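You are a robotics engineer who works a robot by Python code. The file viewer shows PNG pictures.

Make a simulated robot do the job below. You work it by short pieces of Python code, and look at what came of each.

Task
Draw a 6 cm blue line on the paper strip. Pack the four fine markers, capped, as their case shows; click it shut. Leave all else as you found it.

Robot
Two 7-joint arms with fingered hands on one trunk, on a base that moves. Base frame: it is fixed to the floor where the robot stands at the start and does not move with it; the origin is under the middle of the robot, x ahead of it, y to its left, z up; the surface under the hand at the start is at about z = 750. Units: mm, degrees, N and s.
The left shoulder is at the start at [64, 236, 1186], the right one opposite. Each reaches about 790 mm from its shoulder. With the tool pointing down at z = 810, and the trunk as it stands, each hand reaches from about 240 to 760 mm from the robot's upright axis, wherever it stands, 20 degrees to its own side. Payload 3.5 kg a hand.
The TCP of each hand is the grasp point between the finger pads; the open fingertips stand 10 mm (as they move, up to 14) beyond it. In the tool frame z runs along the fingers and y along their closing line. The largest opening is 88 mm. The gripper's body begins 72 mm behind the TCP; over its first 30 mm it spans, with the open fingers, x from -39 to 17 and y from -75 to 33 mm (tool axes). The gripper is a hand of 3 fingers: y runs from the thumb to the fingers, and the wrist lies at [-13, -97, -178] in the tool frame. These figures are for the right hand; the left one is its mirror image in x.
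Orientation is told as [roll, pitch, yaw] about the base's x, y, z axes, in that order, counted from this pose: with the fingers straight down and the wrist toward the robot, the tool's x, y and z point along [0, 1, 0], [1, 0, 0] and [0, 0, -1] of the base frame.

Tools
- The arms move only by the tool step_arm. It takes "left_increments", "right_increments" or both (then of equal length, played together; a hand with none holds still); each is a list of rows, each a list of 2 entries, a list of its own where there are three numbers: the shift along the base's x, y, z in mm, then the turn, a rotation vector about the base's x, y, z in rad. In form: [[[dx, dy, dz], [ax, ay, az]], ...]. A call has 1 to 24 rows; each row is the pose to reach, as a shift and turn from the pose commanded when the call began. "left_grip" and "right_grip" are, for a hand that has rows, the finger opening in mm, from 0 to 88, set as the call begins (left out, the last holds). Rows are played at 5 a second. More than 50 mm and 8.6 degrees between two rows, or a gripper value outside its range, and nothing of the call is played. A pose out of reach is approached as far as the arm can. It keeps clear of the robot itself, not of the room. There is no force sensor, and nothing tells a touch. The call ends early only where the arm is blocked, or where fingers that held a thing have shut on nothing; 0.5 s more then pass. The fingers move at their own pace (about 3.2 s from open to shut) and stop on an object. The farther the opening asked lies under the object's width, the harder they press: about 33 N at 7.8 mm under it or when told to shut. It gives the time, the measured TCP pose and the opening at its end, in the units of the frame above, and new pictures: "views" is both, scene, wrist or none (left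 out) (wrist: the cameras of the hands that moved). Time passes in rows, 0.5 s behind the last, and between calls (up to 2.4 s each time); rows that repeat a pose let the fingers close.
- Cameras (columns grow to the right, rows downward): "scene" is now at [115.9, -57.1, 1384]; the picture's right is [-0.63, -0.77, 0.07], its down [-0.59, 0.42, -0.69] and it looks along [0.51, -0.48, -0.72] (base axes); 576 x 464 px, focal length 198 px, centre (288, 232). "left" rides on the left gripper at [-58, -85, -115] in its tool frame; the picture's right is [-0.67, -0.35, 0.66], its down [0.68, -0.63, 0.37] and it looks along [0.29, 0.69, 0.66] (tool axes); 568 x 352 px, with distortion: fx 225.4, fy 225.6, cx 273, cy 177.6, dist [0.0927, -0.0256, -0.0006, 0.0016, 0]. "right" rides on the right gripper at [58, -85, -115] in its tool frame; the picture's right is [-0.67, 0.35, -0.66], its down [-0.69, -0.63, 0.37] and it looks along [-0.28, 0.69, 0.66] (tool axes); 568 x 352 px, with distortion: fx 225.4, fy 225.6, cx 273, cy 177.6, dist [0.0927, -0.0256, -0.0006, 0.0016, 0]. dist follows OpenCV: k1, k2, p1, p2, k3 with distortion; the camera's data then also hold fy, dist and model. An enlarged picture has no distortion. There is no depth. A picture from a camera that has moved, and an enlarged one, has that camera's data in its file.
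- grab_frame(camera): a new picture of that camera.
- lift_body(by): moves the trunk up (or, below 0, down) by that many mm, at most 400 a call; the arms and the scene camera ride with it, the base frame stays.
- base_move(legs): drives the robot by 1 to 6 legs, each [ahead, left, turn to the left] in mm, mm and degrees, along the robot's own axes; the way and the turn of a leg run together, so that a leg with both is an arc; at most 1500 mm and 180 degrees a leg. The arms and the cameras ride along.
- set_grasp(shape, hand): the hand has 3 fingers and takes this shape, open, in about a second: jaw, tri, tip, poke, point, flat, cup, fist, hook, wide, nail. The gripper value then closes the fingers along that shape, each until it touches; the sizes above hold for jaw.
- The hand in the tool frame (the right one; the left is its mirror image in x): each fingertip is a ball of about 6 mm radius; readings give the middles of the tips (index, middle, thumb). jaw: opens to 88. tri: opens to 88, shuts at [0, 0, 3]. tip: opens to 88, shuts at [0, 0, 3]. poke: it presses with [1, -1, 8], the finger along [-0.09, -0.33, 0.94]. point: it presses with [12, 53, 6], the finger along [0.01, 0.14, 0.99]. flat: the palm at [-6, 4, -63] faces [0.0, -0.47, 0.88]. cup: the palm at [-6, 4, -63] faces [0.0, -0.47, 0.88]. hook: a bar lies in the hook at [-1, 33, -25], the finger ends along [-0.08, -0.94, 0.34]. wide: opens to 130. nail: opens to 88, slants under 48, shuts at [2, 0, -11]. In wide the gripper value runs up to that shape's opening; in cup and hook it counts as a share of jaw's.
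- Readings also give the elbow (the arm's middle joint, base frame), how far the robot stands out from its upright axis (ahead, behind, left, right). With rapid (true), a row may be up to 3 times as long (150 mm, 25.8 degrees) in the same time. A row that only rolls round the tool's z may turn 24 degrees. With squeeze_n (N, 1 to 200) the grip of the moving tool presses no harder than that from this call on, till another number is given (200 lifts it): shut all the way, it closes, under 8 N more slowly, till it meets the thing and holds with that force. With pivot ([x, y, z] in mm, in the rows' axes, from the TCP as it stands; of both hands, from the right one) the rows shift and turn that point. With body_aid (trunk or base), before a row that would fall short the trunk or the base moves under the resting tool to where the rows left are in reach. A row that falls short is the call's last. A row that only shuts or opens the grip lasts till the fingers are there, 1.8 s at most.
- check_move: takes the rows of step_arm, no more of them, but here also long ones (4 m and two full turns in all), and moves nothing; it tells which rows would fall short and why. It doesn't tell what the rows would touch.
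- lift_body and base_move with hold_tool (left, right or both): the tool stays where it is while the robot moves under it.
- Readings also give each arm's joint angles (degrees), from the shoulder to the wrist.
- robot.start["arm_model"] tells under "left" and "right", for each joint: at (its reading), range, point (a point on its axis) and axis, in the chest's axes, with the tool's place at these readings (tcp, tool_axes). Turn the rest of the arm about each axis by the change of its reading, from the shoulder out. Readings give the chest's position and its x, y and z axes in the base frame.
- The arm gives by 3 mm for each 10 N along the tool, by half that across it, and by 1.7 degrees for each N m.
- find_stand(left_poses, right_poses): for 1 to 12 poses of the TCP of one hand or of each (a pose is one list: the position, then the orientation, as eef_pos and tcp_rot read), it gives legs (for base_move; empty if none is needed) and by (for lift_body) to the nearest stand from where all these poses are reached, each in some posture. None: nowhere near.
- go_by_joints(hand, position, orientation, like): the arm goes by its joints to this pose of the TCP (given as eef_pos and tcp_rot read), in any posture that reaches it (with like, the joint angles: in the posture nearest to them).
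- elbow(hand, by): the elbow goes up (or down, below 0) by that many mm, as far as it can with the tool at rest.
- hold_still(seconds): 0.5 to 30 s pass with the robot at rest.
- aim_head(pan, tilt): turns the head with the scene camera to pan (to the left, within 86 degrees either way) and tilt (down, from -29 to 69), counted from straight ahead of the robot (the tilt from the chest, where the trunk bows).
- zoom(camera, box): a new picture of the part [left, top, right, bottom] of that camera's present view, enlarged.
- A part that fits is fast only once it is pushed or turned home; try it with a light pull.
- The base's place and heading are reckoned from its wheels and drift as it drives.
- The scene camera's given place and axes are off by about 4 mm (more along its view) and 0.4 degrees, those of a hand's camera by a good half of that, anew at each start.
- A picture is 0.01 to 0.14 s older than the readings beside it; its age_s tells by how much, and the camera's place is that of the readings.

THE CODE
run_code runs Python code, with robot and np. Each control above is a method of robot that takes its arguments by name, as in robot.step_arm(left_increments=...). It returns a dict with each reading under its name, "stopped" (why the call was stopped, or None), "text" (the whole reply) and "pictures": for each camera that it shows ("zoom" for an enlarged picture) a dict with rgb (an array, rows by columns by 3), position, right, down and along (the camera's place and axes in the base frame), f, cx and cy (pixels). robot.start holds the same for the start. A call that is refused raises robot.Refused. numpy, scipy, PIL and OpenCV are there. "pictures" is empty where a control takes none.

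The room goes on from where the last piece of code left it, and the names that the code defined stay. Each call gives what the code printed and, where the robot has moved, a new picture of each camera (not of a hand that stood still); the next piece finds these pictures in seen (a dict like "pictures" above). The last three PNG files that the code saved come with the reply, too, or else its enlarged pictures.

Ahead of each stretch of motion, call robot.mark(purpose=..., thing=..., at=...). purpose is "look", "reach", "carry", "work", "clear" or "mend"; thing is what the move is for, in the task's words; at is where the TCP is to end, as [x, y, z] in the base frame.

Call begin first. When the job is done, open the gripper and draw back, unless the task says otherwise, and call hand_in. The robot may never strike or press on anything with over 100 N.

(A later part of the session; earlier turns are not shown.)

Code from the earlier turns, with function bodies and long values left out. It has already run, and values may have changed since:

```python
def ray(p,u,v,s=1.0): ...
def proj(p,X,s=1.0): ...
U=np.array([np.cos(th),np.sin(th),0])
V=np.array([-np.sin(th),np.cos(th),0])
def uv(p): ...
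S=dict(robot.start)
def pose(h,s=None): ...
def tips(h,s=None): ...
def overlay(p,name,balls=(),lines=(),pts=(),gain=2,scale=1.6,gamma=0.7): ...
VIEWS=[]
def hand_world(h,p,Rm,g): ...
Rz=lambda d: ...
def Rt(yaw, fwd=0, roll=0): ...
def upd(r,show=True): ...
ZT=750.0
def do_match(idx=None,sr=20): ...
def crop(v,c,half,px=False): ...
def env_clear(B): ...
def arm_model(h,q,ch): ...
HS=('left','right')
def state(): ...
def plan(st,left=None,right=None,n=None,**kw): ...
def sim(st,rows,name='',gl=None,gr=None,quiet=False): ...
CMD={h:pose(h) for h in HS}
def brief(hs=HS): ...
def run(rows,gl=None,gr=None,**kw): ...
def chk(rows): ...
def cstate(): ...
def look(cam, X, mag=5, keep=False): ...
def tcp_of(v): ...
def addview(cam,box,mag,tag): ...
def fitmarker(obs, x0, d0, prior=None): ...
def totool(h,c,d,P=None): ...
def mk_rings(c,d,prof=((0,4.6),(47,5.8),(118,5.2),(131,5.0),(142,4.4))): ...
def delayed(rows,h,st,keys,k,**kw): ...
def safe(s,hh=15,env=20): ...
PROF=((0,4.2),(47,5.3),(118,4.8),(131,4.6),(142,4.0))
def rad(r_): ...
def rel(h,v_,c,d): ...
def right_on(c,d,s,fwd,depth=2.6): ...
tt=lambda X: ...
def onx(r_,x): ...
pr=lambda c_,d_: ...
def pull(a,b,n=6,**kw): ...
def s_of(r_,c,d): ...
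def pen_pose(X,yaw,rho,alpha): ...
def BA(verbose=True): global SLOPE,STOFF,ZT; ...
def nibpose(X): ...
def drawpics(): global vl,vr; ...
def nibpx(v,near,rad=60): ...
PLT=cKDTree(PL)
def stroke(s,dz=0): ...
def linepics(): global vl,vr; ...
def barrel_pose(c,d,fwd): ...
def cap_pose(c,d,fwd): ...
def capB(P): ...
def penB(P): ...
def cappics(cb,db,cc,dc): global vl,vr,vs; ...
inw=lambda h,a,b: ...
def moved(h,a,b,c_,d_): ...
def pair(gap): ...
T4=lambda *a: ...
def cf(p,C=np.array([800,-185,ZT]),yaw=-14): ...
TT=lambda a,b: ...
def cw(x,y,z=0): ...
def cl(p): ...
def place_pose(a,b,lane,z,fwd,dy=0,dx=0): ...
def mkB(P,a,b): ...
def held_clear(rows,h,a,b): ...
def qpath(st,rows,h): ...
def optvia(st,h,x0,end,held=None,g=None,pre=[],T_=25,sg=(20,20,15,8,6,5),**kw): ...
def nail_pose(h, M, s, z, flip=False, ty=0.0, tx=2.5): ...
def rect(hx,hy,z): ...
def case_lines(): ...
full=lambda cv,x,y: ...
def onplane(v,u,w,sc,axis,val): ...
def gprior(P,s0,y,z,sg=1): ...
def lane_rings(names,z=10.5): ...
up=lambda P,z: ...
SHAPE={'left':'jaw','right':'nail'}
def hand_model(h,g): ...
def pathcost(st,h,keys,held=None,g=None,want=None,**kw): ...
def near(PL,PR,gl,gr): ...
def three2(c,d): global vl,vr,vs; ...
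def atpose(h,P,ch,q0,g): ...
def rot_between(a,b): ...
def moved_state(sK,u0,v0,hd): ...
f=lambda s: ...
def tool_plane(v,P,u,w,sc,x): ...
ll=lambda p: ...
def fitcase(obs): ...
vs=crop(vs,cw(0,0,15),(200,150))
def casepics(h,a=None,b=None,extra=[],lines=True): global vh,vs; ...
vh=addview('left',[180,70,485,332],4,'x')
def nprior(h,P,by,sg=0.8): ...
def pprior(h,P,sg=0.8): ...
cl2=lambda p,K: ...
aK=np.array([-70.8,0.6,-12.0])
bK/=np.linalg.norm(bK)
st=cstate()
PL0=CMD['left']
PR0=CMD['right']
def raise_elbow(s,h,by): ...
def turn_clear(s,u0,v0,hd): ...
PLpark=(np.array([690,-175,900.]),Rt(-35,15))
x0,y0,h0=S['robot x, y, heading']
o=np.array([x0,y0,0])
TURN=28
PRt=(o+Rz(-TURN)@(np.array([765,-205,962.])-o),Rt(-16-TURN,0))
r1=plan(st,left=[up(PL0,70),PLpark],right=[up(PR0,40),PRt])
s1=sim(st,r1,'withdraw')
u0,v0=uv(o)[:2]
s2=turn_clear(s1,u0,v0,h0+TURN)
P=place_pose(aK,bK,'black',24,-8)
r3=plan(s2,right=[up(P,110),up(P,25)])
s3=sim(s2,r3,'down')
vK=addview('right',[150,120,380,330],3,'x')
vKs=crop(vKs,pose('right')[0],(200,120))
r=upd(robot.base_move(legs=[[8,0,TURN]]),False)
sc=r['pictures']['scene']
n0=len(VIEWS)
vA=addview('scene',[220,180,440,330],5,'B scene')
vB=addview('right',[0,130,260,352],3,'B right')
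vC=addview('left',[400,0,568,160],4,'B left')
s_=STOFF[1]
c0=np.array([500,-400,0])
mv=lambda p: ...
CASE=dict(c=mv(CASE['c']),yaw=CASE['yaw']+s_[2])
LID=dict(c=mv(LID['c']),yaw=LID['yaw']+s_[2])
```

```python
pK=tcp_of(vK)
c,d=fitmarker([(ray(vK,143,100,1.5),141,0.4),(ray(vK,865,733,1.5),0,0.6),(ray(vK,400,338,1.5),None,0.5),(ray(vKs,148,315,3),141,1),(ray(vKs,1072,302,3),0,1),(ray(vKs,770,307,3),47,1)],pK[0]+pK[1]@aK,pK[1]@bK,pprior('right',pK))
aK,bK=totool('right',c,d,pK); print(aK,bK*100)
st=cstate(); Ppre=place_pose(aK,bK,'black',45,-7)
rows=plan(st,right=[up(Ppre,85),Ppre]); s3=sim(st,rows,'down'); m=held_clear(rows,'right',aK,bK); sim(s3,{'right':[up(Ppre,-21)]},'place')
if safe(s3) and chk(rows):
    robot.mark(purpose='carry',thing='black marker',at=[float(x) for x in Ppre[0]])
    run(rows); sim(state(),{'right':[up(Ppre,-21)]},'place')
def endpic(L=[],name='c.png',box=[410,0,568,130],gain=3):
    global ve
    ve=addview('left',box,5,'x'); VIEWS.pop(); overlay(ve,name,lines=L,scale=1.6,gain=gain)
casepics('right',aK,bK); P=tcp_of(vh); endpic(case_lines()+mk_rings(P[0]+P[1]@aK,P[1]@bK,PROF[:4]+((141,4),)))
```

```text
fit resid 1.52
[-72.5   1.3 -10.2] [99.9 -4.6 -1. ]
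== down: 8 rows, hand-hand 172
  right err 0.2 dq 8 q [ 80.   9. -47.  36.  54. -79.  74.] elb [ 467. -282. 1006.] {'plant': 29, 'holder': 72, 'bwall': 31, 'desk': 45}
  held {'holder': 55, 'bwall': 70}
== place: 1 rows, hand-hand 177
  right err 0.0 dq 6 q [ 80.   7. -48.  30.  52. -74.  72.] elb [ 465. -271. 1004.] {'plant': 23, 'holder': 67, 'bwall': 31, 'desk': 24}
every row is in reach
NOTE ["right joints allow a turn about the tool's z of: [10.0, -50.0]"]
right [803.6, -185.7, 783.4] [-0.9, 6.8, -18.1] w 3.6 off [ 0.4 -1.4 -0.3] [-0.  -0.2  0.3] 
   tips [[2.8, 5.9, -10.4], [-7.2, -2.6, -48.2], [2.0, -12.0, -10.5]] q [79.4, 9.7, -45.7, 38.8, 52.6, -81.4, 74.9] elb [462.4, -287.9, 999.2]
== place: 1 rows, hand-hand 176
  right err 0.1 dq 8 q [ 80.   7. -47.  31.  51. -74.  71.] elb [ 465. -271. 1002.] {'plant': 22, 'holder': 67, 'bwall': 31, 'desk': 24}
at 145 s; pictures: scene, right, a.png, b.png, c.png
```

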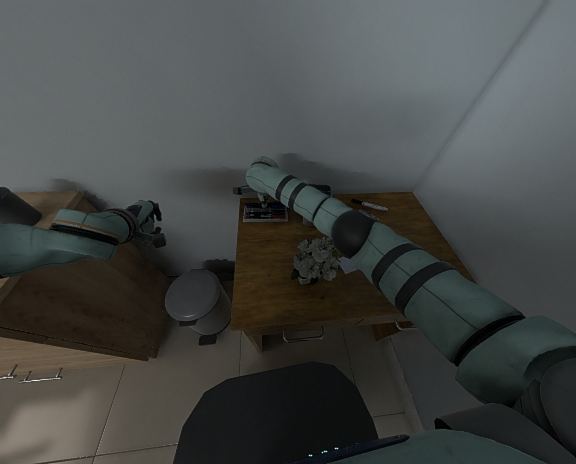

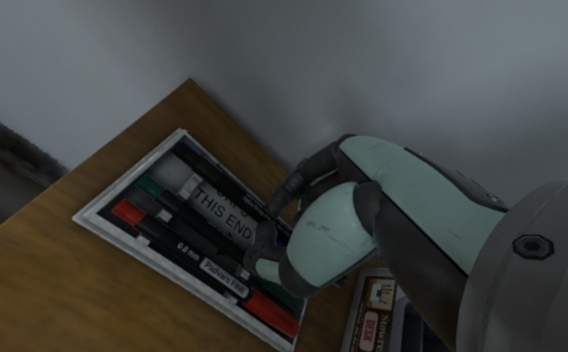

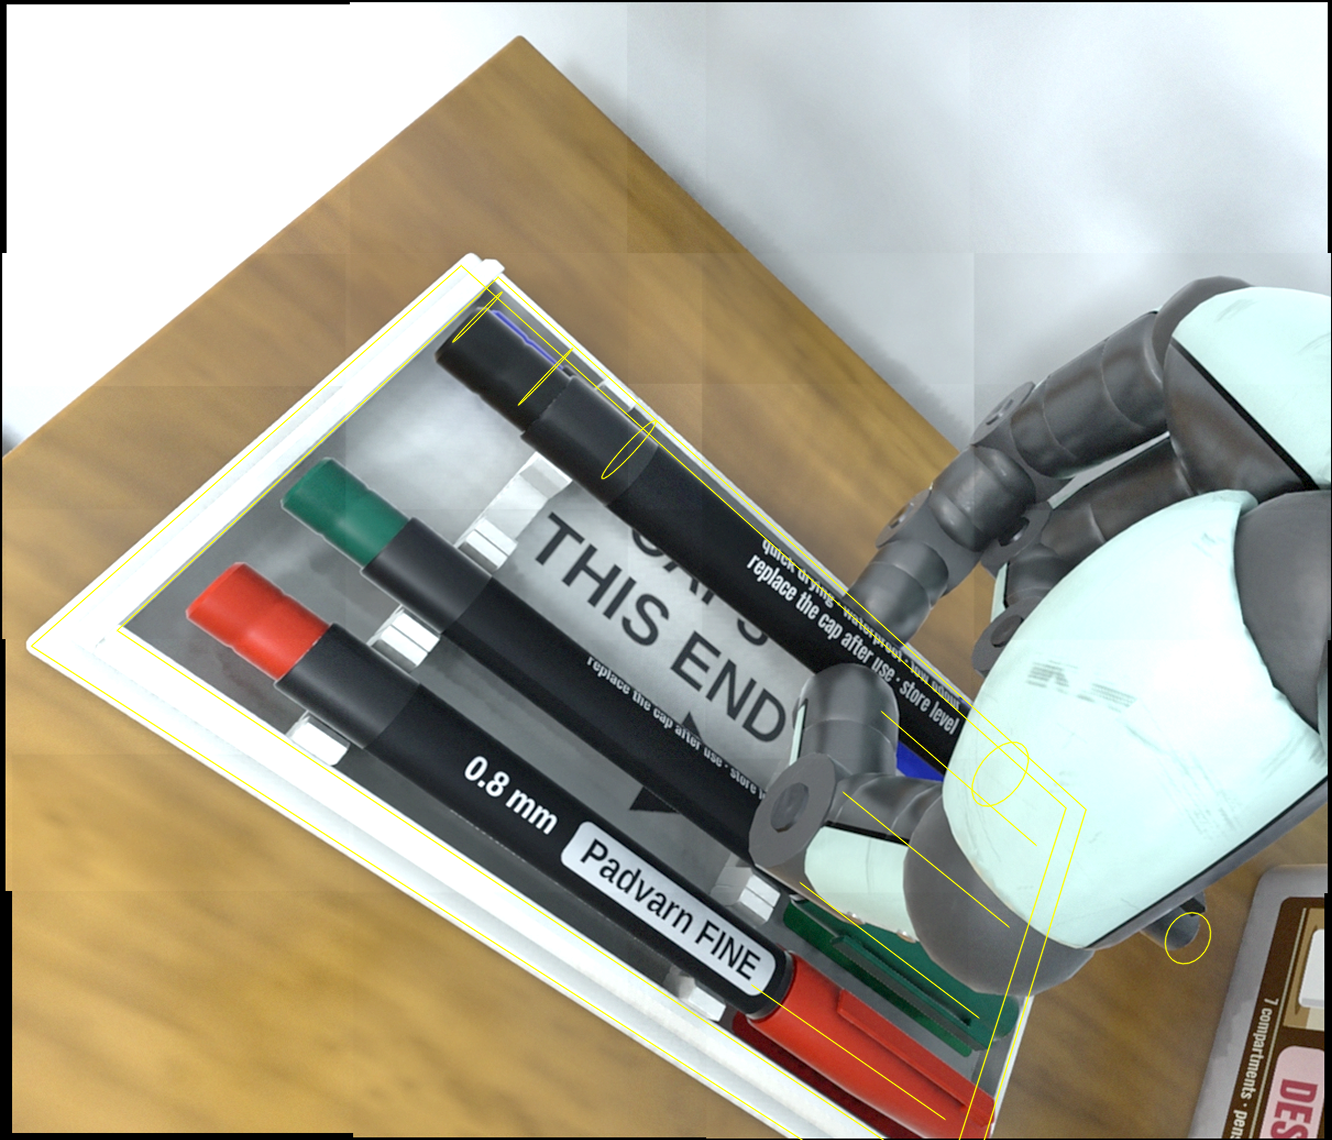

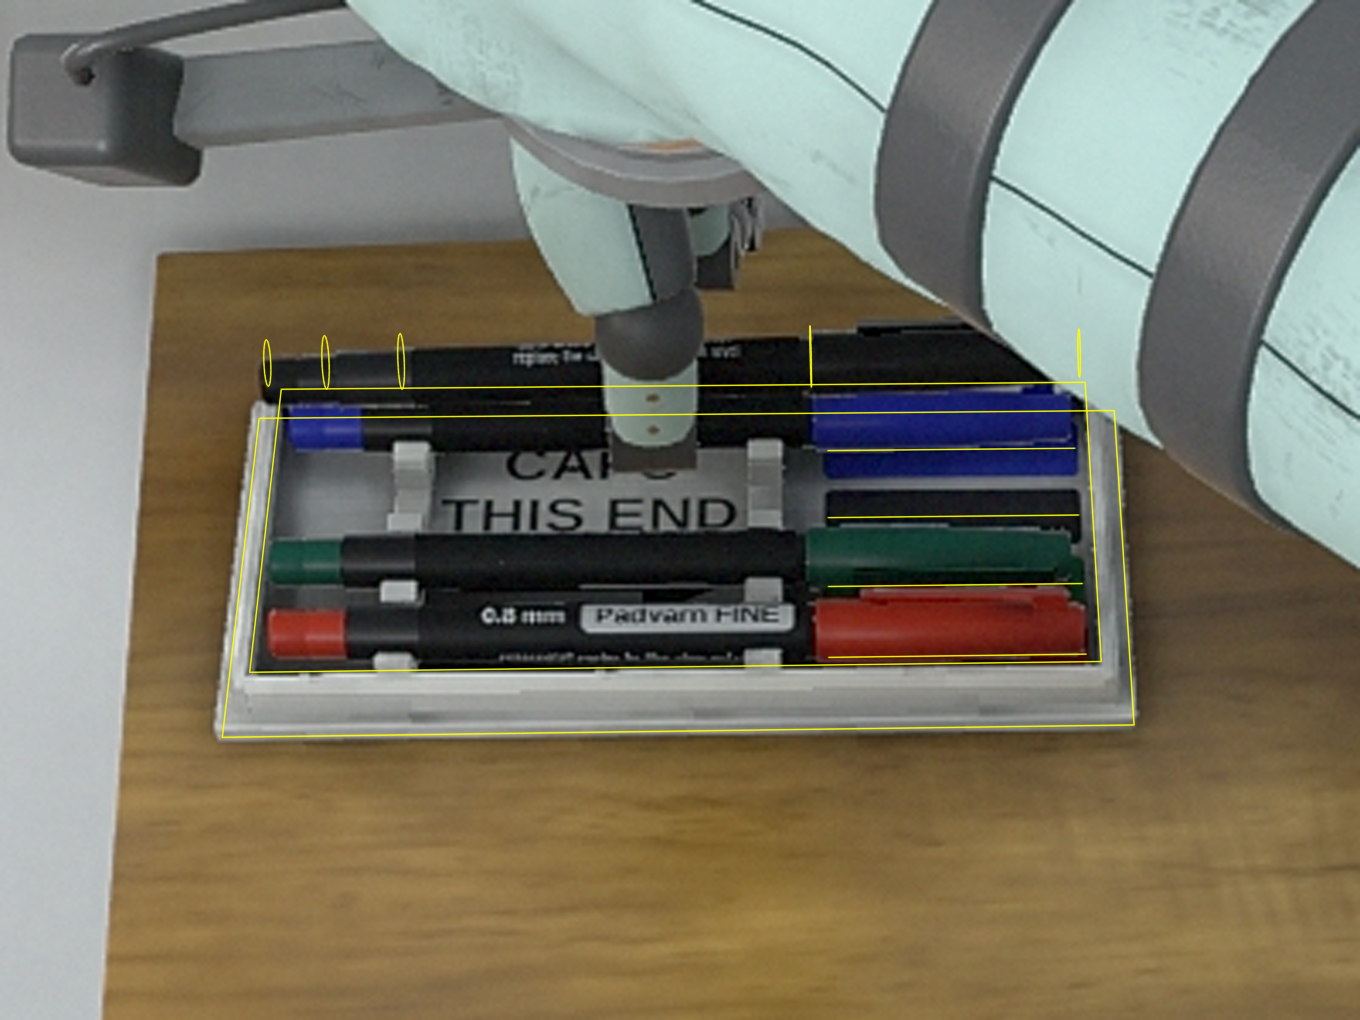

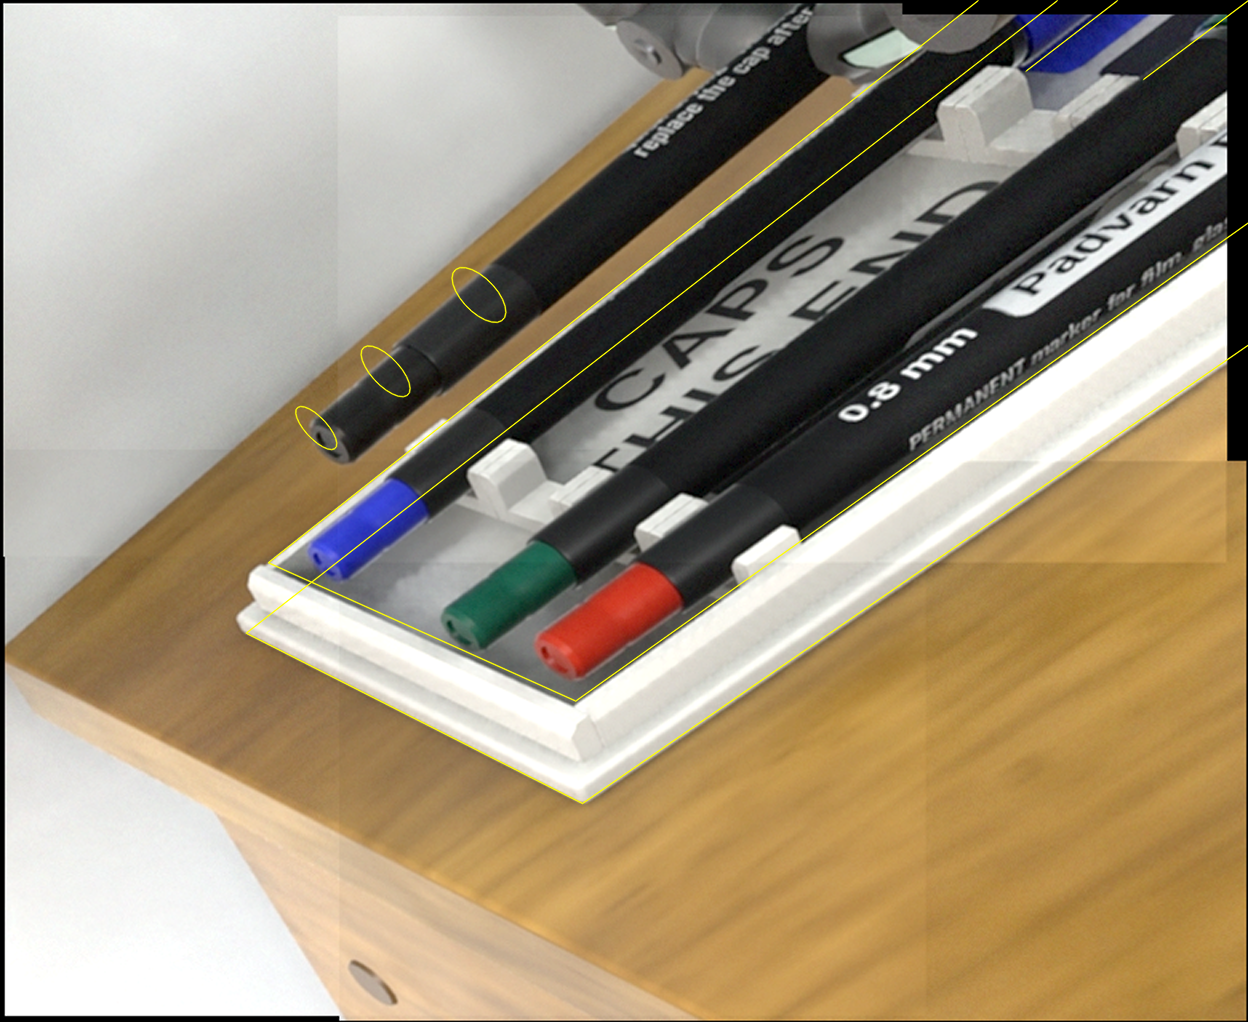

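```python
pK=tcp_of(vh); offR=pK[0]-CMD['right'][0]; print(offR)
c,d=fitmarker([(ray(vh,459,331,1.1),141,0.4),(ray(vh,1181,926,1.1),0,0.7),(ray(vh,740,570,1.1),None,0.5),(ray(vs,258,378,3.4),141,0.8),(ray(vs,760,367,3.4),None,1),(ray(ve,329,442,1.6),141,0.6),(ray(ve,700,139,1.6),None,0.6)],pK[0]+pK[1]@aK,pK[1]@bK,pprior('right',pK))
aK,bK=rel('right',vh,c,d); print([cl(c+s*d) for s in (0,55,120,141)])
Pp=place_pose(aK,bK,'black',24.5,-7); Pp=(Pp[0]-0.8*offR*np.array([1,1,0]),Pp[1])
rows=plan(cstate(),right=[Pp],v=8,ramp=(1,2)); s=sim(cstate(),rows,'down')
if s['mins']['right']['plant']>15:
    robot.mark(purpose='carry',thing='black marker',at=[float(x) for x in Pp[0]])
    run(rows); casepics('right',aK,bK); P=tcp_of(vh); endpic(case_lines()+mk_rings(P[0]+P[1]@aK,P[1]@bK,PROF[:4]+((141,4),)))
    print([cl(t) for t in tips('right')],[cl(P[0]+P[1]@(aK+s*bK)) for s in (0,55,120,141)])
```

```text
[-0.5 -0.4 -0. ]
fit resid 2.07
right [-71.8   2.6  -9.1] [99.7 -7.4 -0.7] [(74.1, array([ 0.6,  8.7, -0.8])), (65.1, array([ -0.3,  -0.4, -38.6])), (74.6, array([-0.7, -9.1, -0.9]))]
[array([  9.7, -70.4,  43.8]), array([  7.9, -15.4,  43.8]), array([ 5.7, 49.5, 43.8]), array([ 5. , 70.5, 43.8])]
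== down: 4 rows, hand-hand 174
  right err 0.2 dq 4 q [ 81.   6. -47.  29.  51. -75.  73.] elb [ 466. -267. 1005.] {'plant': 24, 'holder': 68, 'bwall': 30, 'desk': 25}
NOTE ["right joints allow a turn about the tool's z of: [10.0, -50.0]"]
right [803.9, -185.8, 764.7] [-0.8, 7.0, -19.9] w 4.3 off [-0.2 -0.9  0.3] [ 0.1 -0.   0.1] 
   tips [[2.6, 7.6, -10.4], [-7.2, -2.6, -48.2], [2.1, -11.0, -10.2]] q [79.9, 7.4, -46.4, 32.7, 50.9, -76.9, 74.1] elb [463.1, -275.8, 1002.1]
[array([19.3,  2.7, 24.3]), array([13.2, -6.1, 63.1]), array([ 0.9,  3.6, 26.3])] [array([  9.1, -71.2,  25.1]), array([  8.9, -16.2,  25.2]), array([ 8.8, 48.8, 25.3]), array([ 8.7, 69.8, 25.3])]
at 146 s; pictures: scene, right, a.png, b.png, c.png
```

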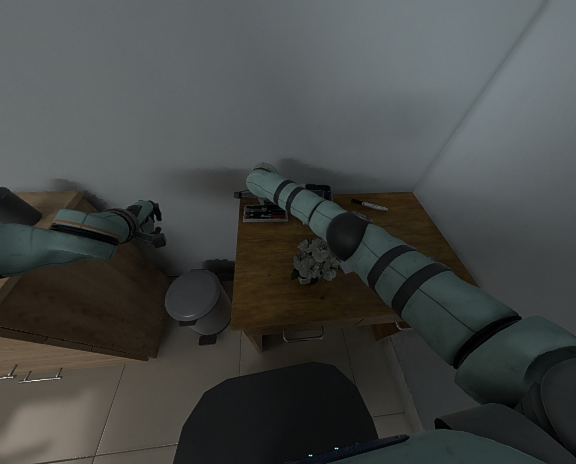

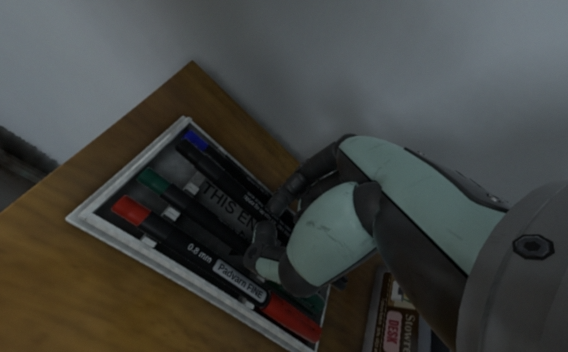

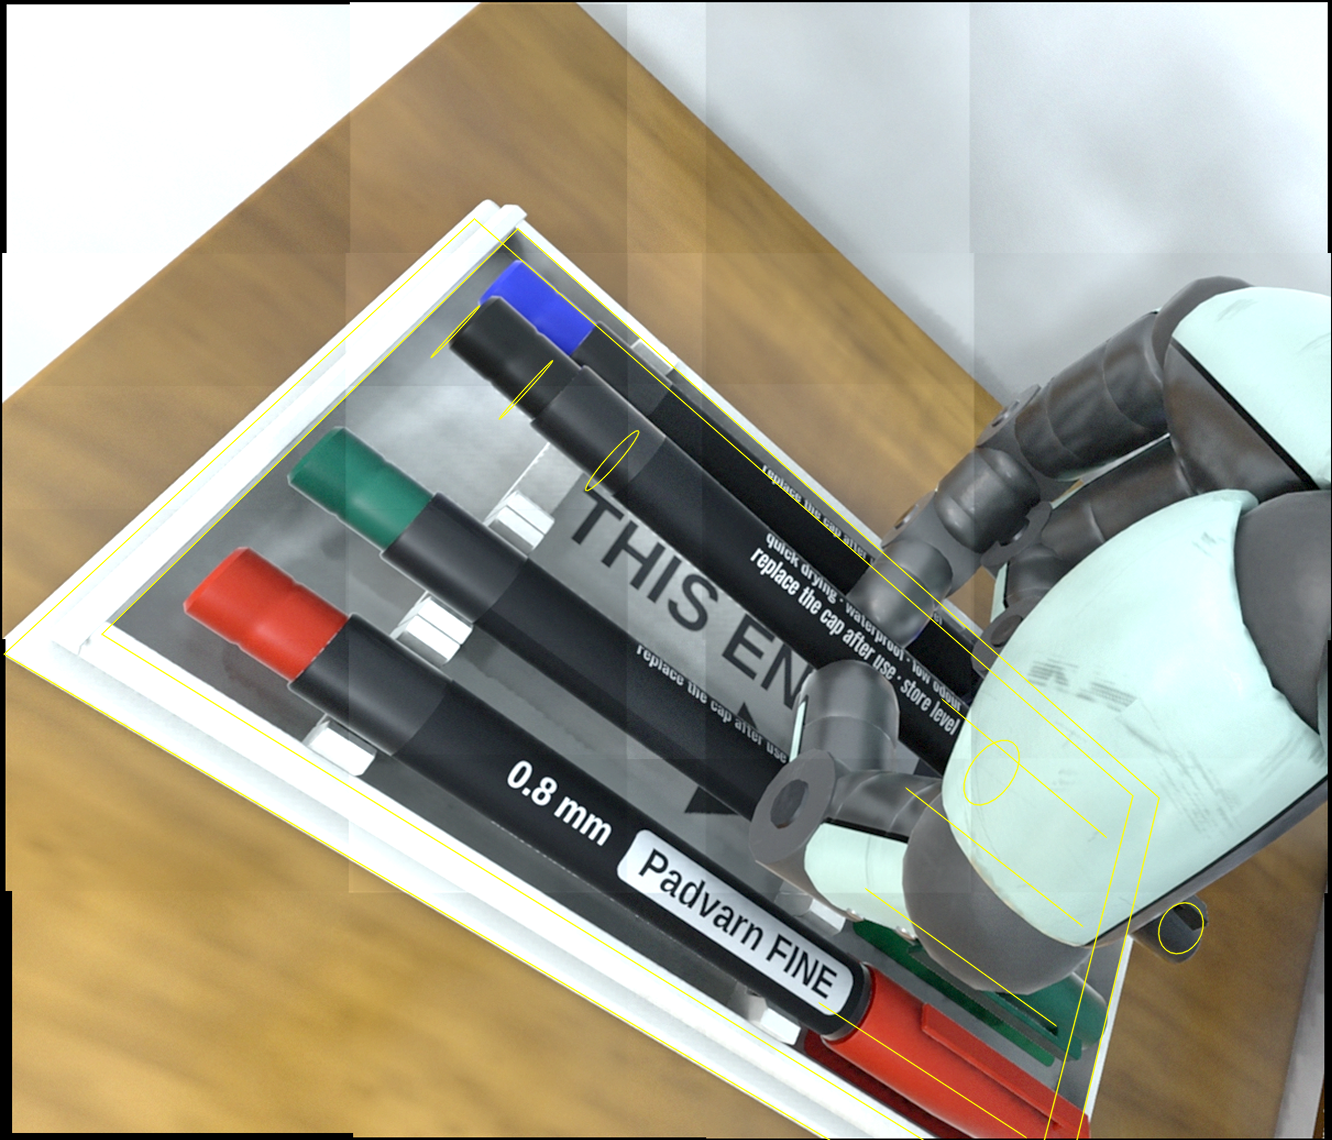

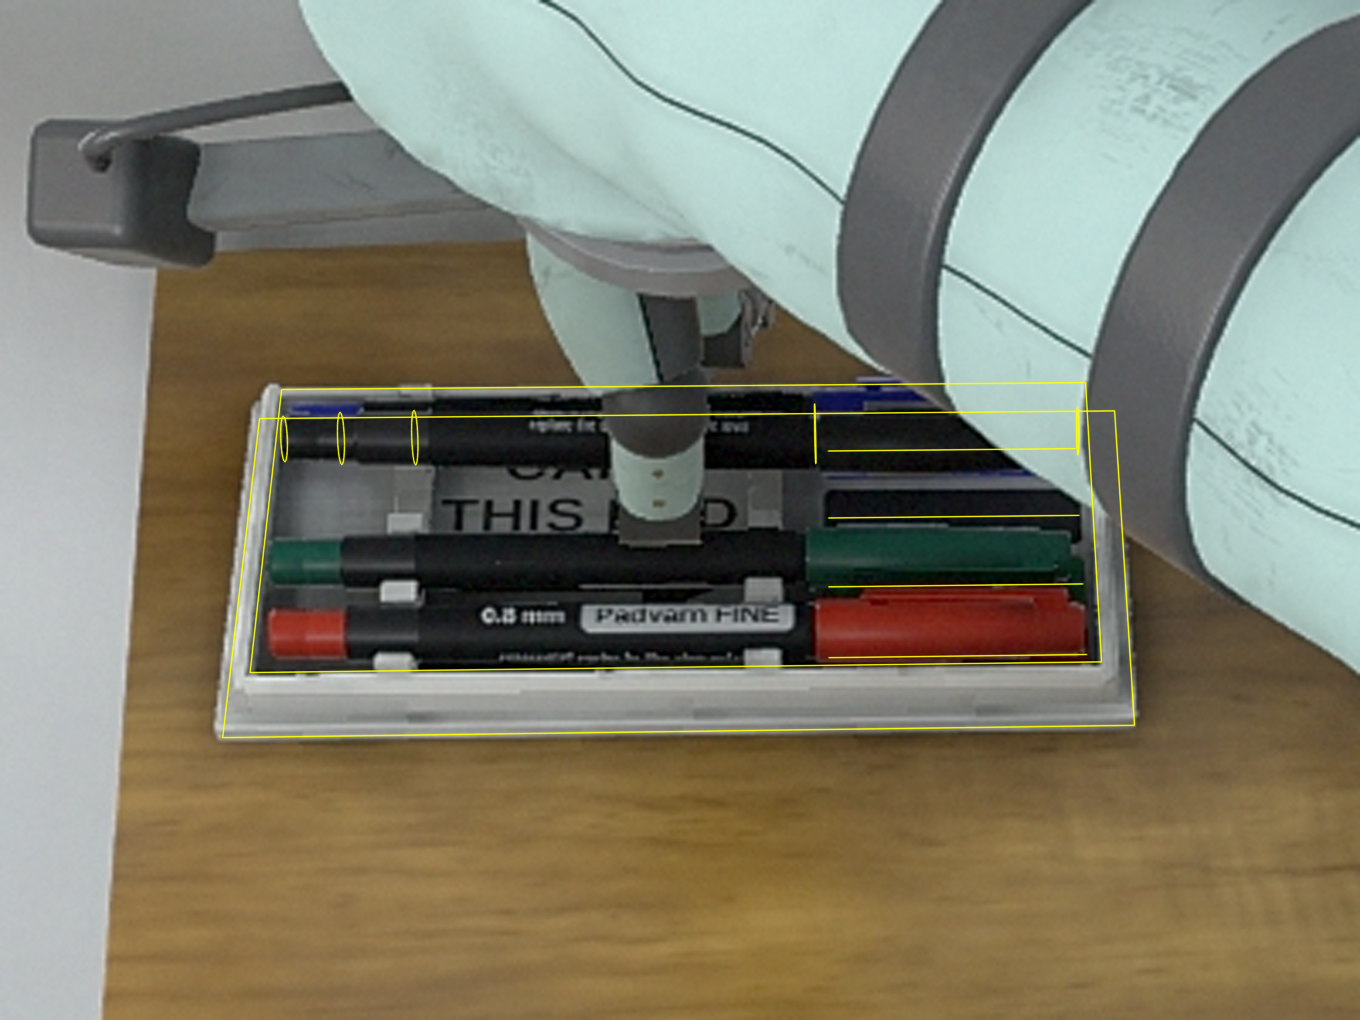

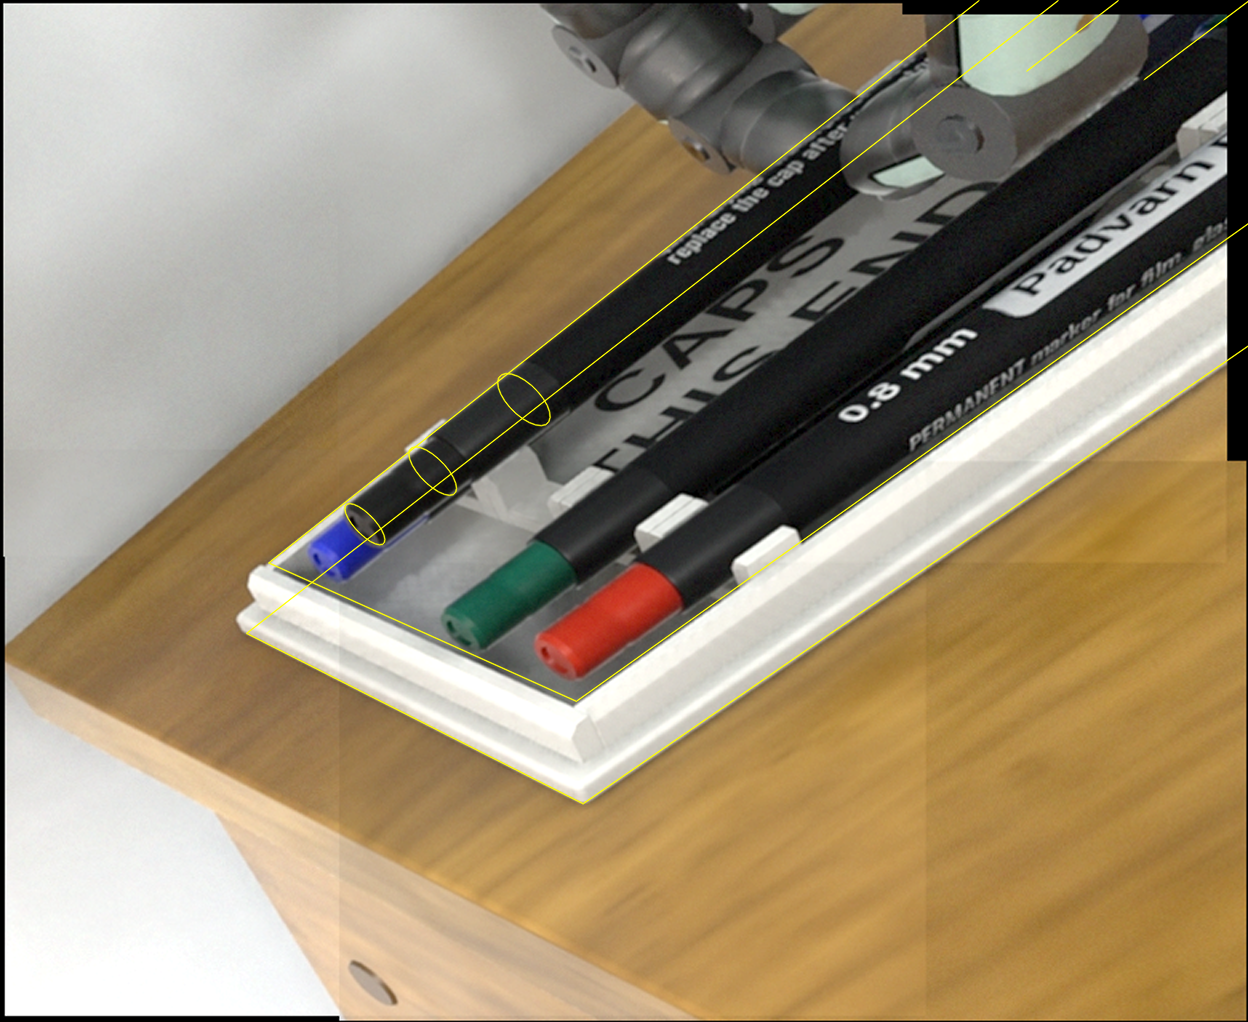

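```python
P=(CMD['right'][0]+cw(-0.8,0.5,-0.8)-cw(0,0,0),CMD['right'][1])
run({'right':[P]*2},gr=15); casepics('right',lines=False); endpic()
```

```text
NOTE ["right joints allow a turn about the tool's z of: [10.0, -50.0]"]
right [804.2, -185.0, 763.5] [-0.8, 7.0, -19.9] w 10.8 off [ 0.7 -0.8 -0.1] [ 0.1 -0.   0.1] 
   tips [[1.8, 9.3, -10.0], [-7.2, -2.6, -48.2], [2.2, -15.0, -10.3]] q [79.8, 7.2, -46.5, 32.6, 50.7, -76.7, 74.2] elb [461.7, -274.5, 1000.9]
at 147 s; pictures: scene, right, a.png, b.png, c.png
```

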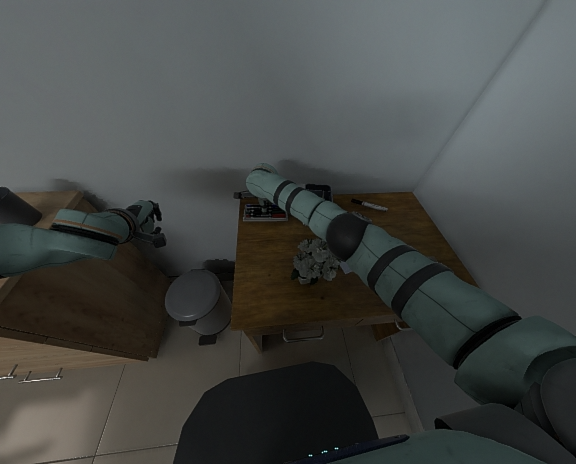

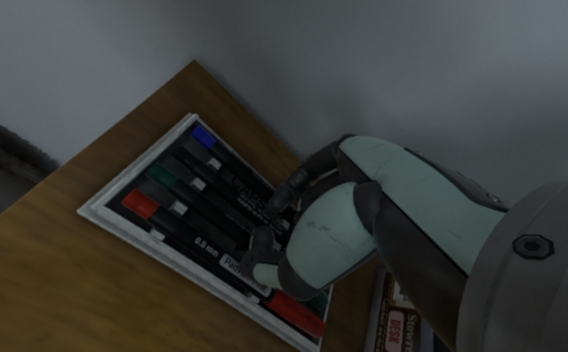

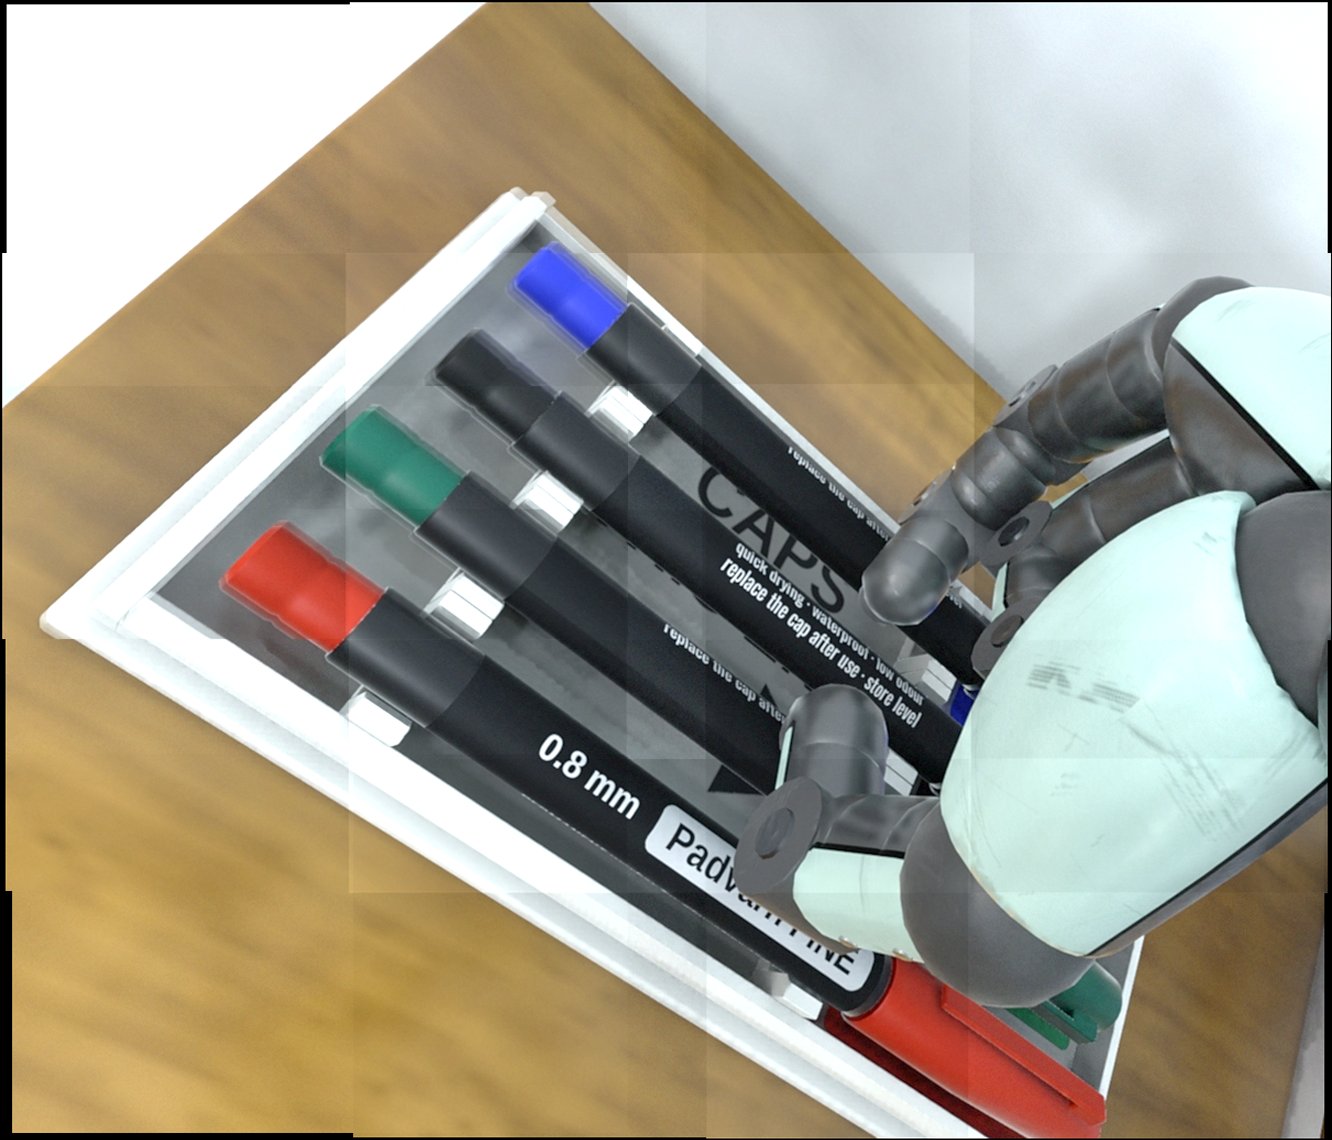

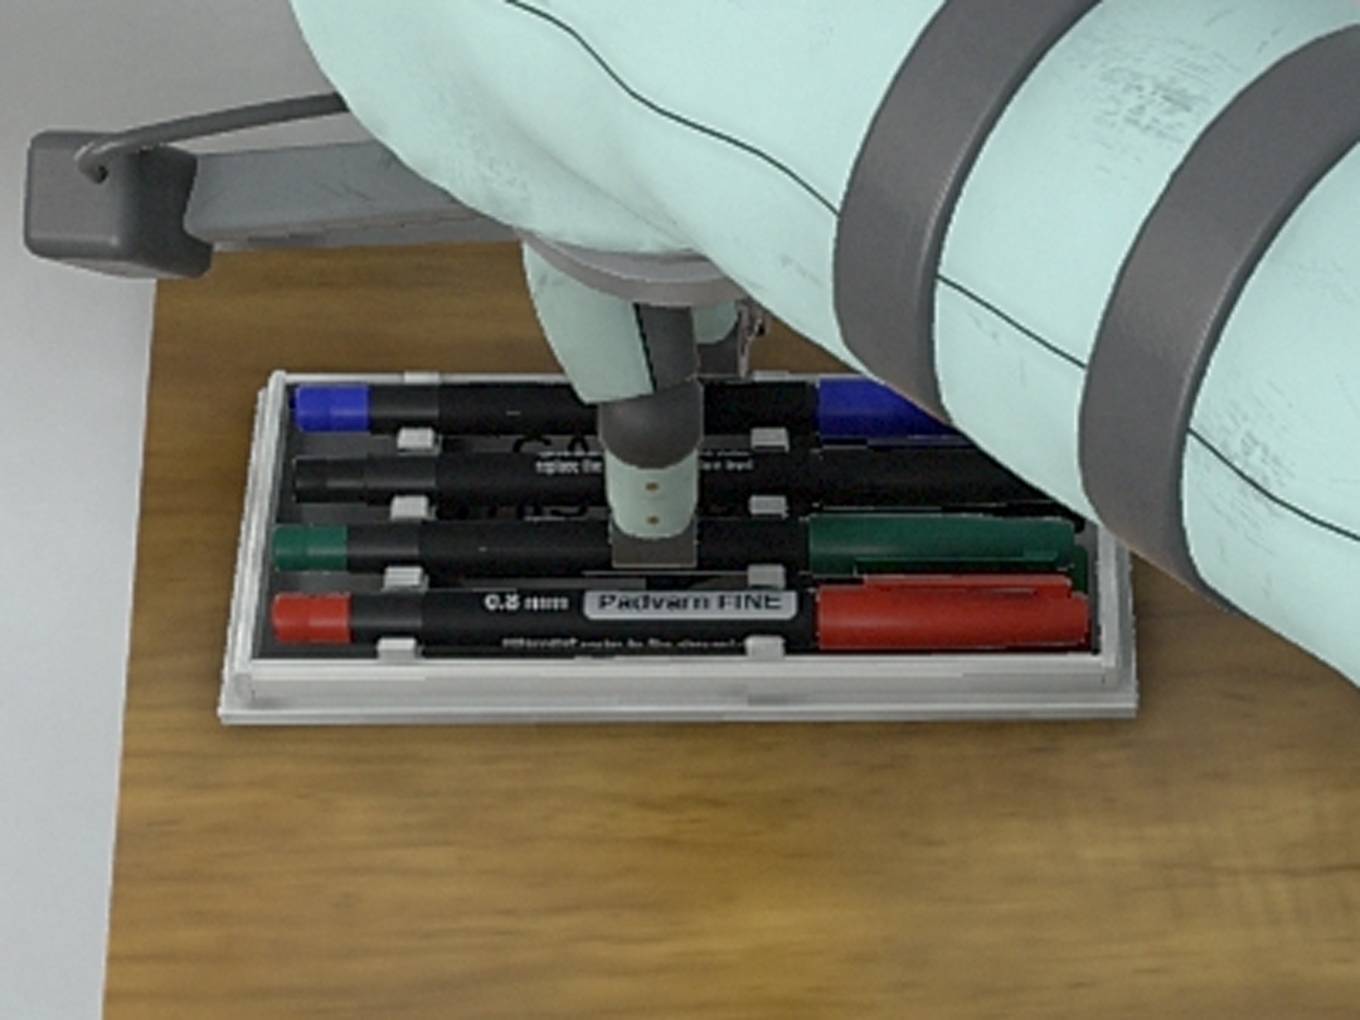

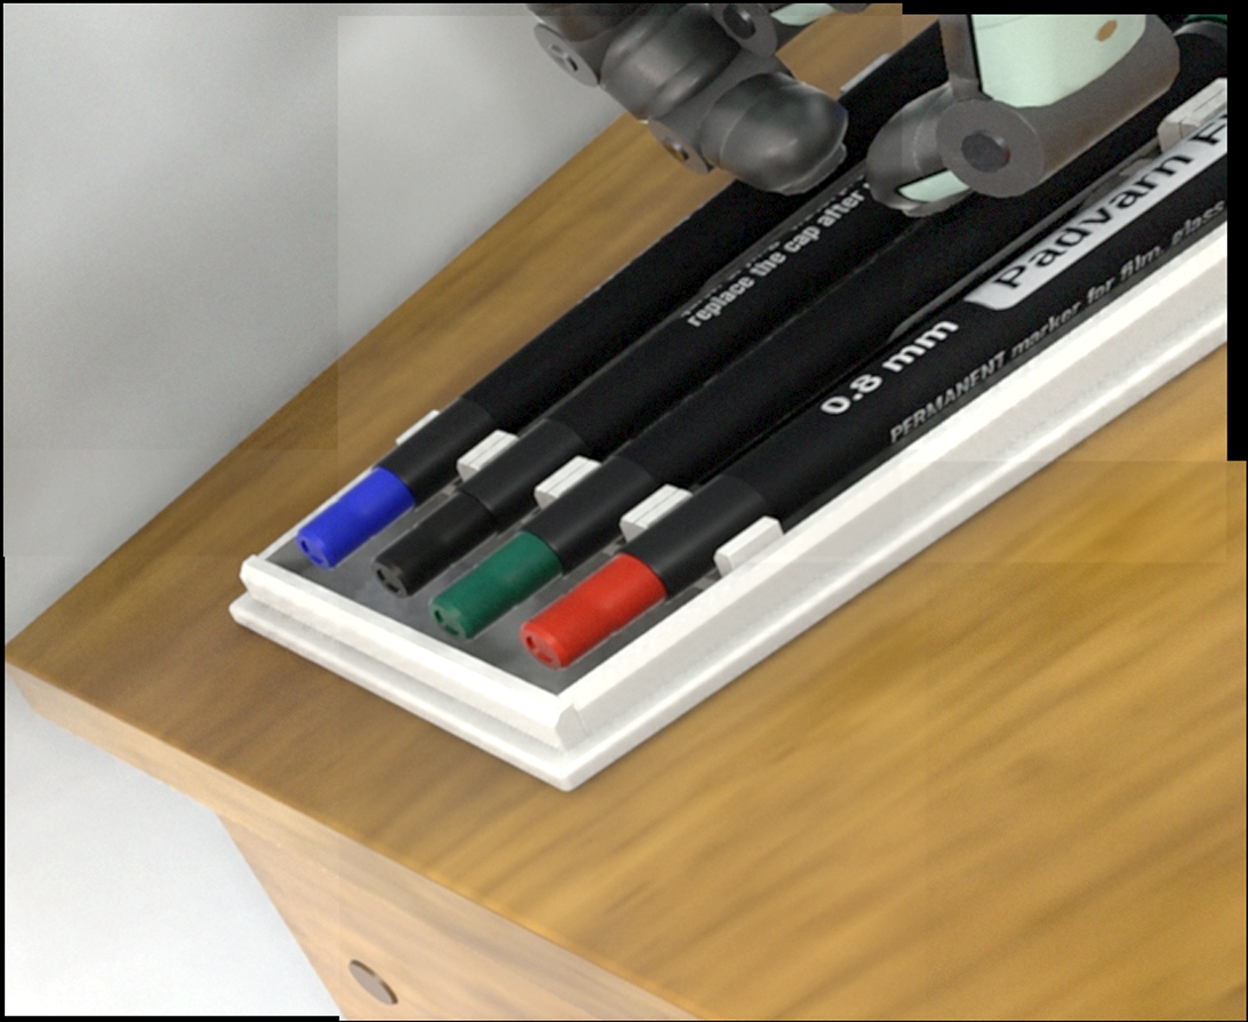

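```python
cc=fitcase([(ray(vs,250,658,3.4),(-34,74,12),0.7),(ray(vs,1101,652,3.4),(-34,-74,12),0.7),(ray(ve,557,692,1.6),(-34,74,12),0.7),(ray(ve,261,556,1.6),(34,74,12),0.7)]); CASE=cc; print(CASE)
st=cstate(); PR0=CMD['right']
def lid_grip(K,z0,roll=-12,fwd=0,dy=0,zt=13):
    Rm=Rt(K['yaw'],fwd,roll); return K['c']+Rz(K['yaw'])@np.array([0,dy,z0+zt])-Rm@np.array([0,0,2.0]),Rm
Pl=lid_grip(LID,0,dy=2)
_pc2=pathcost
KR=optvia(st,'right',[[770,-200,960,-16,0,-4],[480,-500,950,-13,0,-10]],[up(Pl,45)],pre=[up(PR0,40)],T_=35,v=42,want=dict(plant=40,holder=45,rwall=35,bwall=25))
rows=plan(st,right=KR,v=42); s1=sim(st,rows,'to lid'); print([(P[0]-PR0[0]).round() for P in rows['right'][:4]])
SHAPE['right']='jaw'; s1['g']['right']=88
for roll in (-8,-12,-16):
    Pl=lid_grip(LID,0,roll,dy=2); Pc=lid_grip(CASE,4,roll,dy=2)
    s2=sim(s1,plan(s1,right=[Pl]),'down')
    s3=sim(s2,plan(s2,right=[up(Pl,45)]+KR[1:3][::-1]+[up(Pc,40),Pc],v=42),f'back {roll}')
SHAPE['right']='nail'
```

```text
case moved [ 2.4 -0.1 -0. ] -0.54 resid 0.4
{'c': array([ 796.1, -184.4,  749.8]), 'yaw': np.float64(-16.274970086340968)}
tries 368 cost 28.8 rows 18 dq 14 {'plant': 27, 'holder': 47, 'rwall': 50, 'bwall': 29, 'desk': 39} 
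 [[ 766. -255.  951.  -15.  -11.    7.]
 [ 478. -504.  864.  -24.   -6.  -16.]]
== to lid: 18 rows, hand-hand 173
  right err 0.2 dq 14 q [-17.  60.  17. 129.  60. -79.  48.] elb [  54. -544.  969.] {'plant': 27, 'holder': 47, 'rwall': 50, 'bwall': 29, 'desk': 39}
[array([ 0.,  0., 14.]), array([-2., -5., 41.]), array([-10., -20.,  80.]), array([-20., -37., 117.])]
== down: 4 rows, hand-hand 523
  right err 0.1 dq 3 q [-16.  55.  13. 123.  56. -71.  41.] elb [  48. -529.  947.] {'rwall': 61, 'desk': 37}
== back -8: 19 rows, hand-hand 156
  right err 0.1 dq 19 q [ 77.   9. -51.  42.  44. -81.  79.] elb [ 459. -282.  987.] {'plant': 8, 'holder': 46, 'rwall': 48, 'bwall': 24, 'desk': 41}
== down: 4 rows, hand-hand 521
  right err 0.2 dq 3 q [-15.  55.  11. 124.  51. -74.  44.] elb [  52. -528.  944.] {'rwall': 61, 'desk': 36}
== back -12: 19 rows, hand-hand 150
  right err 0.1 dq 18 q [ 79.   6. -52.  37.  43. -82.  78.] elb [ 461. -265.  994.] {'plant': 14, 'holder': 46, 'rwall': 52, 'bwall': 24, 'desk': 40}
== down: 4 rows, hand-hand 520
  right err 0.1 dq 5 q [-14.  55.   9. 126.  47. -77.  46.] elb [  55. -528.  941.] {'rwall': 61, 'desk': 35}
== back -16: 19 rows, hand-hand 144
  right err 0.1 dq 18 q [ 82.   2. -53.  29.  42. -81.  76.] elb [ 462. -243. 1003.] {'plant': 21, 'holder': 45, 'rwall': 57, 'bwall': 24, 'desk': 39}
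at 147 s; pictures: none, as the robot has not moved
```

```python
def rowclear(st,rows,h,held=None,g=None):
    Q=qpath(st,rows,h); out=[]
    for P,q in zip(rows[h],Q):
        B=np.r_[hand_world(h,*P,st['g'][h] if g is None else g),arm_model(h,q,st['ch'])]
        if held: B=np.r_[B,held(P)]
        m=env_clear(B); out.append([m[k] for k in ('plant','holder','rwall','bwall')])
    print(np.array(out).T.round().astype(int))
Pl=lid_grip(LID,0,-16,-2,dy=2,zt=12)
KR=[up(PR0,40),(np.array([765,-245,965.]),Rt(-18,-7,-3)),(np.array([470,-510,905.]),Rt(-14,-3,-13)),up(Pl,45)]
rows=plan(st,right=KR,v=42); s1=sim(st,rows,'to lid',gr=80); rowclear(st,rows,'right',g=60)
if safe(s1,env=18) and chk(rows):
    robot.mark(purpose='reach',thing='case lid',at=[float(x) for x in Pl[0]])
    run(rows,gr=15)
    upd(robot.set_grasp(shape='jaw',hand='right'),False); SHAPE['right']='jaw'; brief(['right'])
lw=lambda x,y,z=0,K=None:(K or LID)['c']+Rz((K or LID)['yaw'])@np.array([x,y,z],float)
def lid_lines(f): return [[f(a*hx,b*hy,z) for a,b in ((1,1),(1,-1),(-1,-1),(-1,1),(1,1))] for hx,hy,z in ((41,81,0),(39.8,79.8,19.5))]
n0=len(VIEWS)
vL=addview('right',[90,60,400,352],3,'prelid right'); vLs=look('scene',LID['c'],5,keep=True); vCs=look('scene',cw(0,0,10),6,keep=True)
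do_match([n0,n0+1,n0+2],10); BA(False)
overlay(vL,'a.png',lines=lid_lines(lw),balls=[(t,6) for t in tips('right')],scale=1.35,gain=2.5); overlay(vLs,'b.png',lines=lid_lines(lw),scale=2.2); overlay(crop(vCs,cw(0,0,10),(170,100)),'c.png',scale=4)
```

```text
== to lid: 19 rows, hand-hand 173
  right err 0.1 dq 12 q [ -8.  44.  20. 130.  59. -98.  40.] elb [  74. -500.  896.] {'plant': 27, 'holder': 52, 'rwall': 74, 'bwall': 28, 'desk': 38}
[[ 27  33  43  56  70  86 103 104  89  87  94 110 118 131 147 153 152 154 156]
 [ 71  77  88  76  65  58  54  60  82  89  90 104 129 156 182 204 216 226 231]
 [367 363 355 350 328 297 264 231 197 164 134 109  89  77  74  83  96 103 106]
 [ 19  20  25  31  42  61  84 107 131 156 180 204 228 251 274 292 302 308 311]]
every row is in reach
NOTE ["right joints allow a turn about the tool's z of: [190.0, -280.0]"]
right [427.5, -555.1, 808.3] [-15.9, 2.1, -13.6] w 16.2 off [ 0.2 -1.2 -0.4] [ 0.1  0.1 -0.2] 
   tips [[1.8, 13.5, -9.6], [-6.9, -2.8, -39.7], [2.0, -14.6, -10.9]] q [-10.5, 52.3, 17.9, 130.3, 60.2, -93.8, 46.1] elb [68.4, -528.2, 925.5]
right [427.3, -555.0, 808.2] [-15.8, 2.0, -13.5] w 81.7 off [-0.  -1.1 -0.5] [ 0.2  0.  -0.1] 
   tips [[3.3, 47.3, 3.6], [-8.7, 46.9, 3.9], [-0.1, -49.0, 2.5]] q [-10.5, 52.3, 17.9, 130.3, 60.3, -93.7, 46.1] elb [68.4, -528.2, 925.5]
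ZT 749.79 +- 0.35 slope permille [0.3 0.1] stands {0: array([-1.2, -2.1, -0.3]), 1: array([0.4, 0.9, 0.1])} rms 0.29 view noise rms 0.36 matches/view [765  48   0 122 193 218]
at 153 s; pictures: scene, right, a.png, b.png, c.png
```

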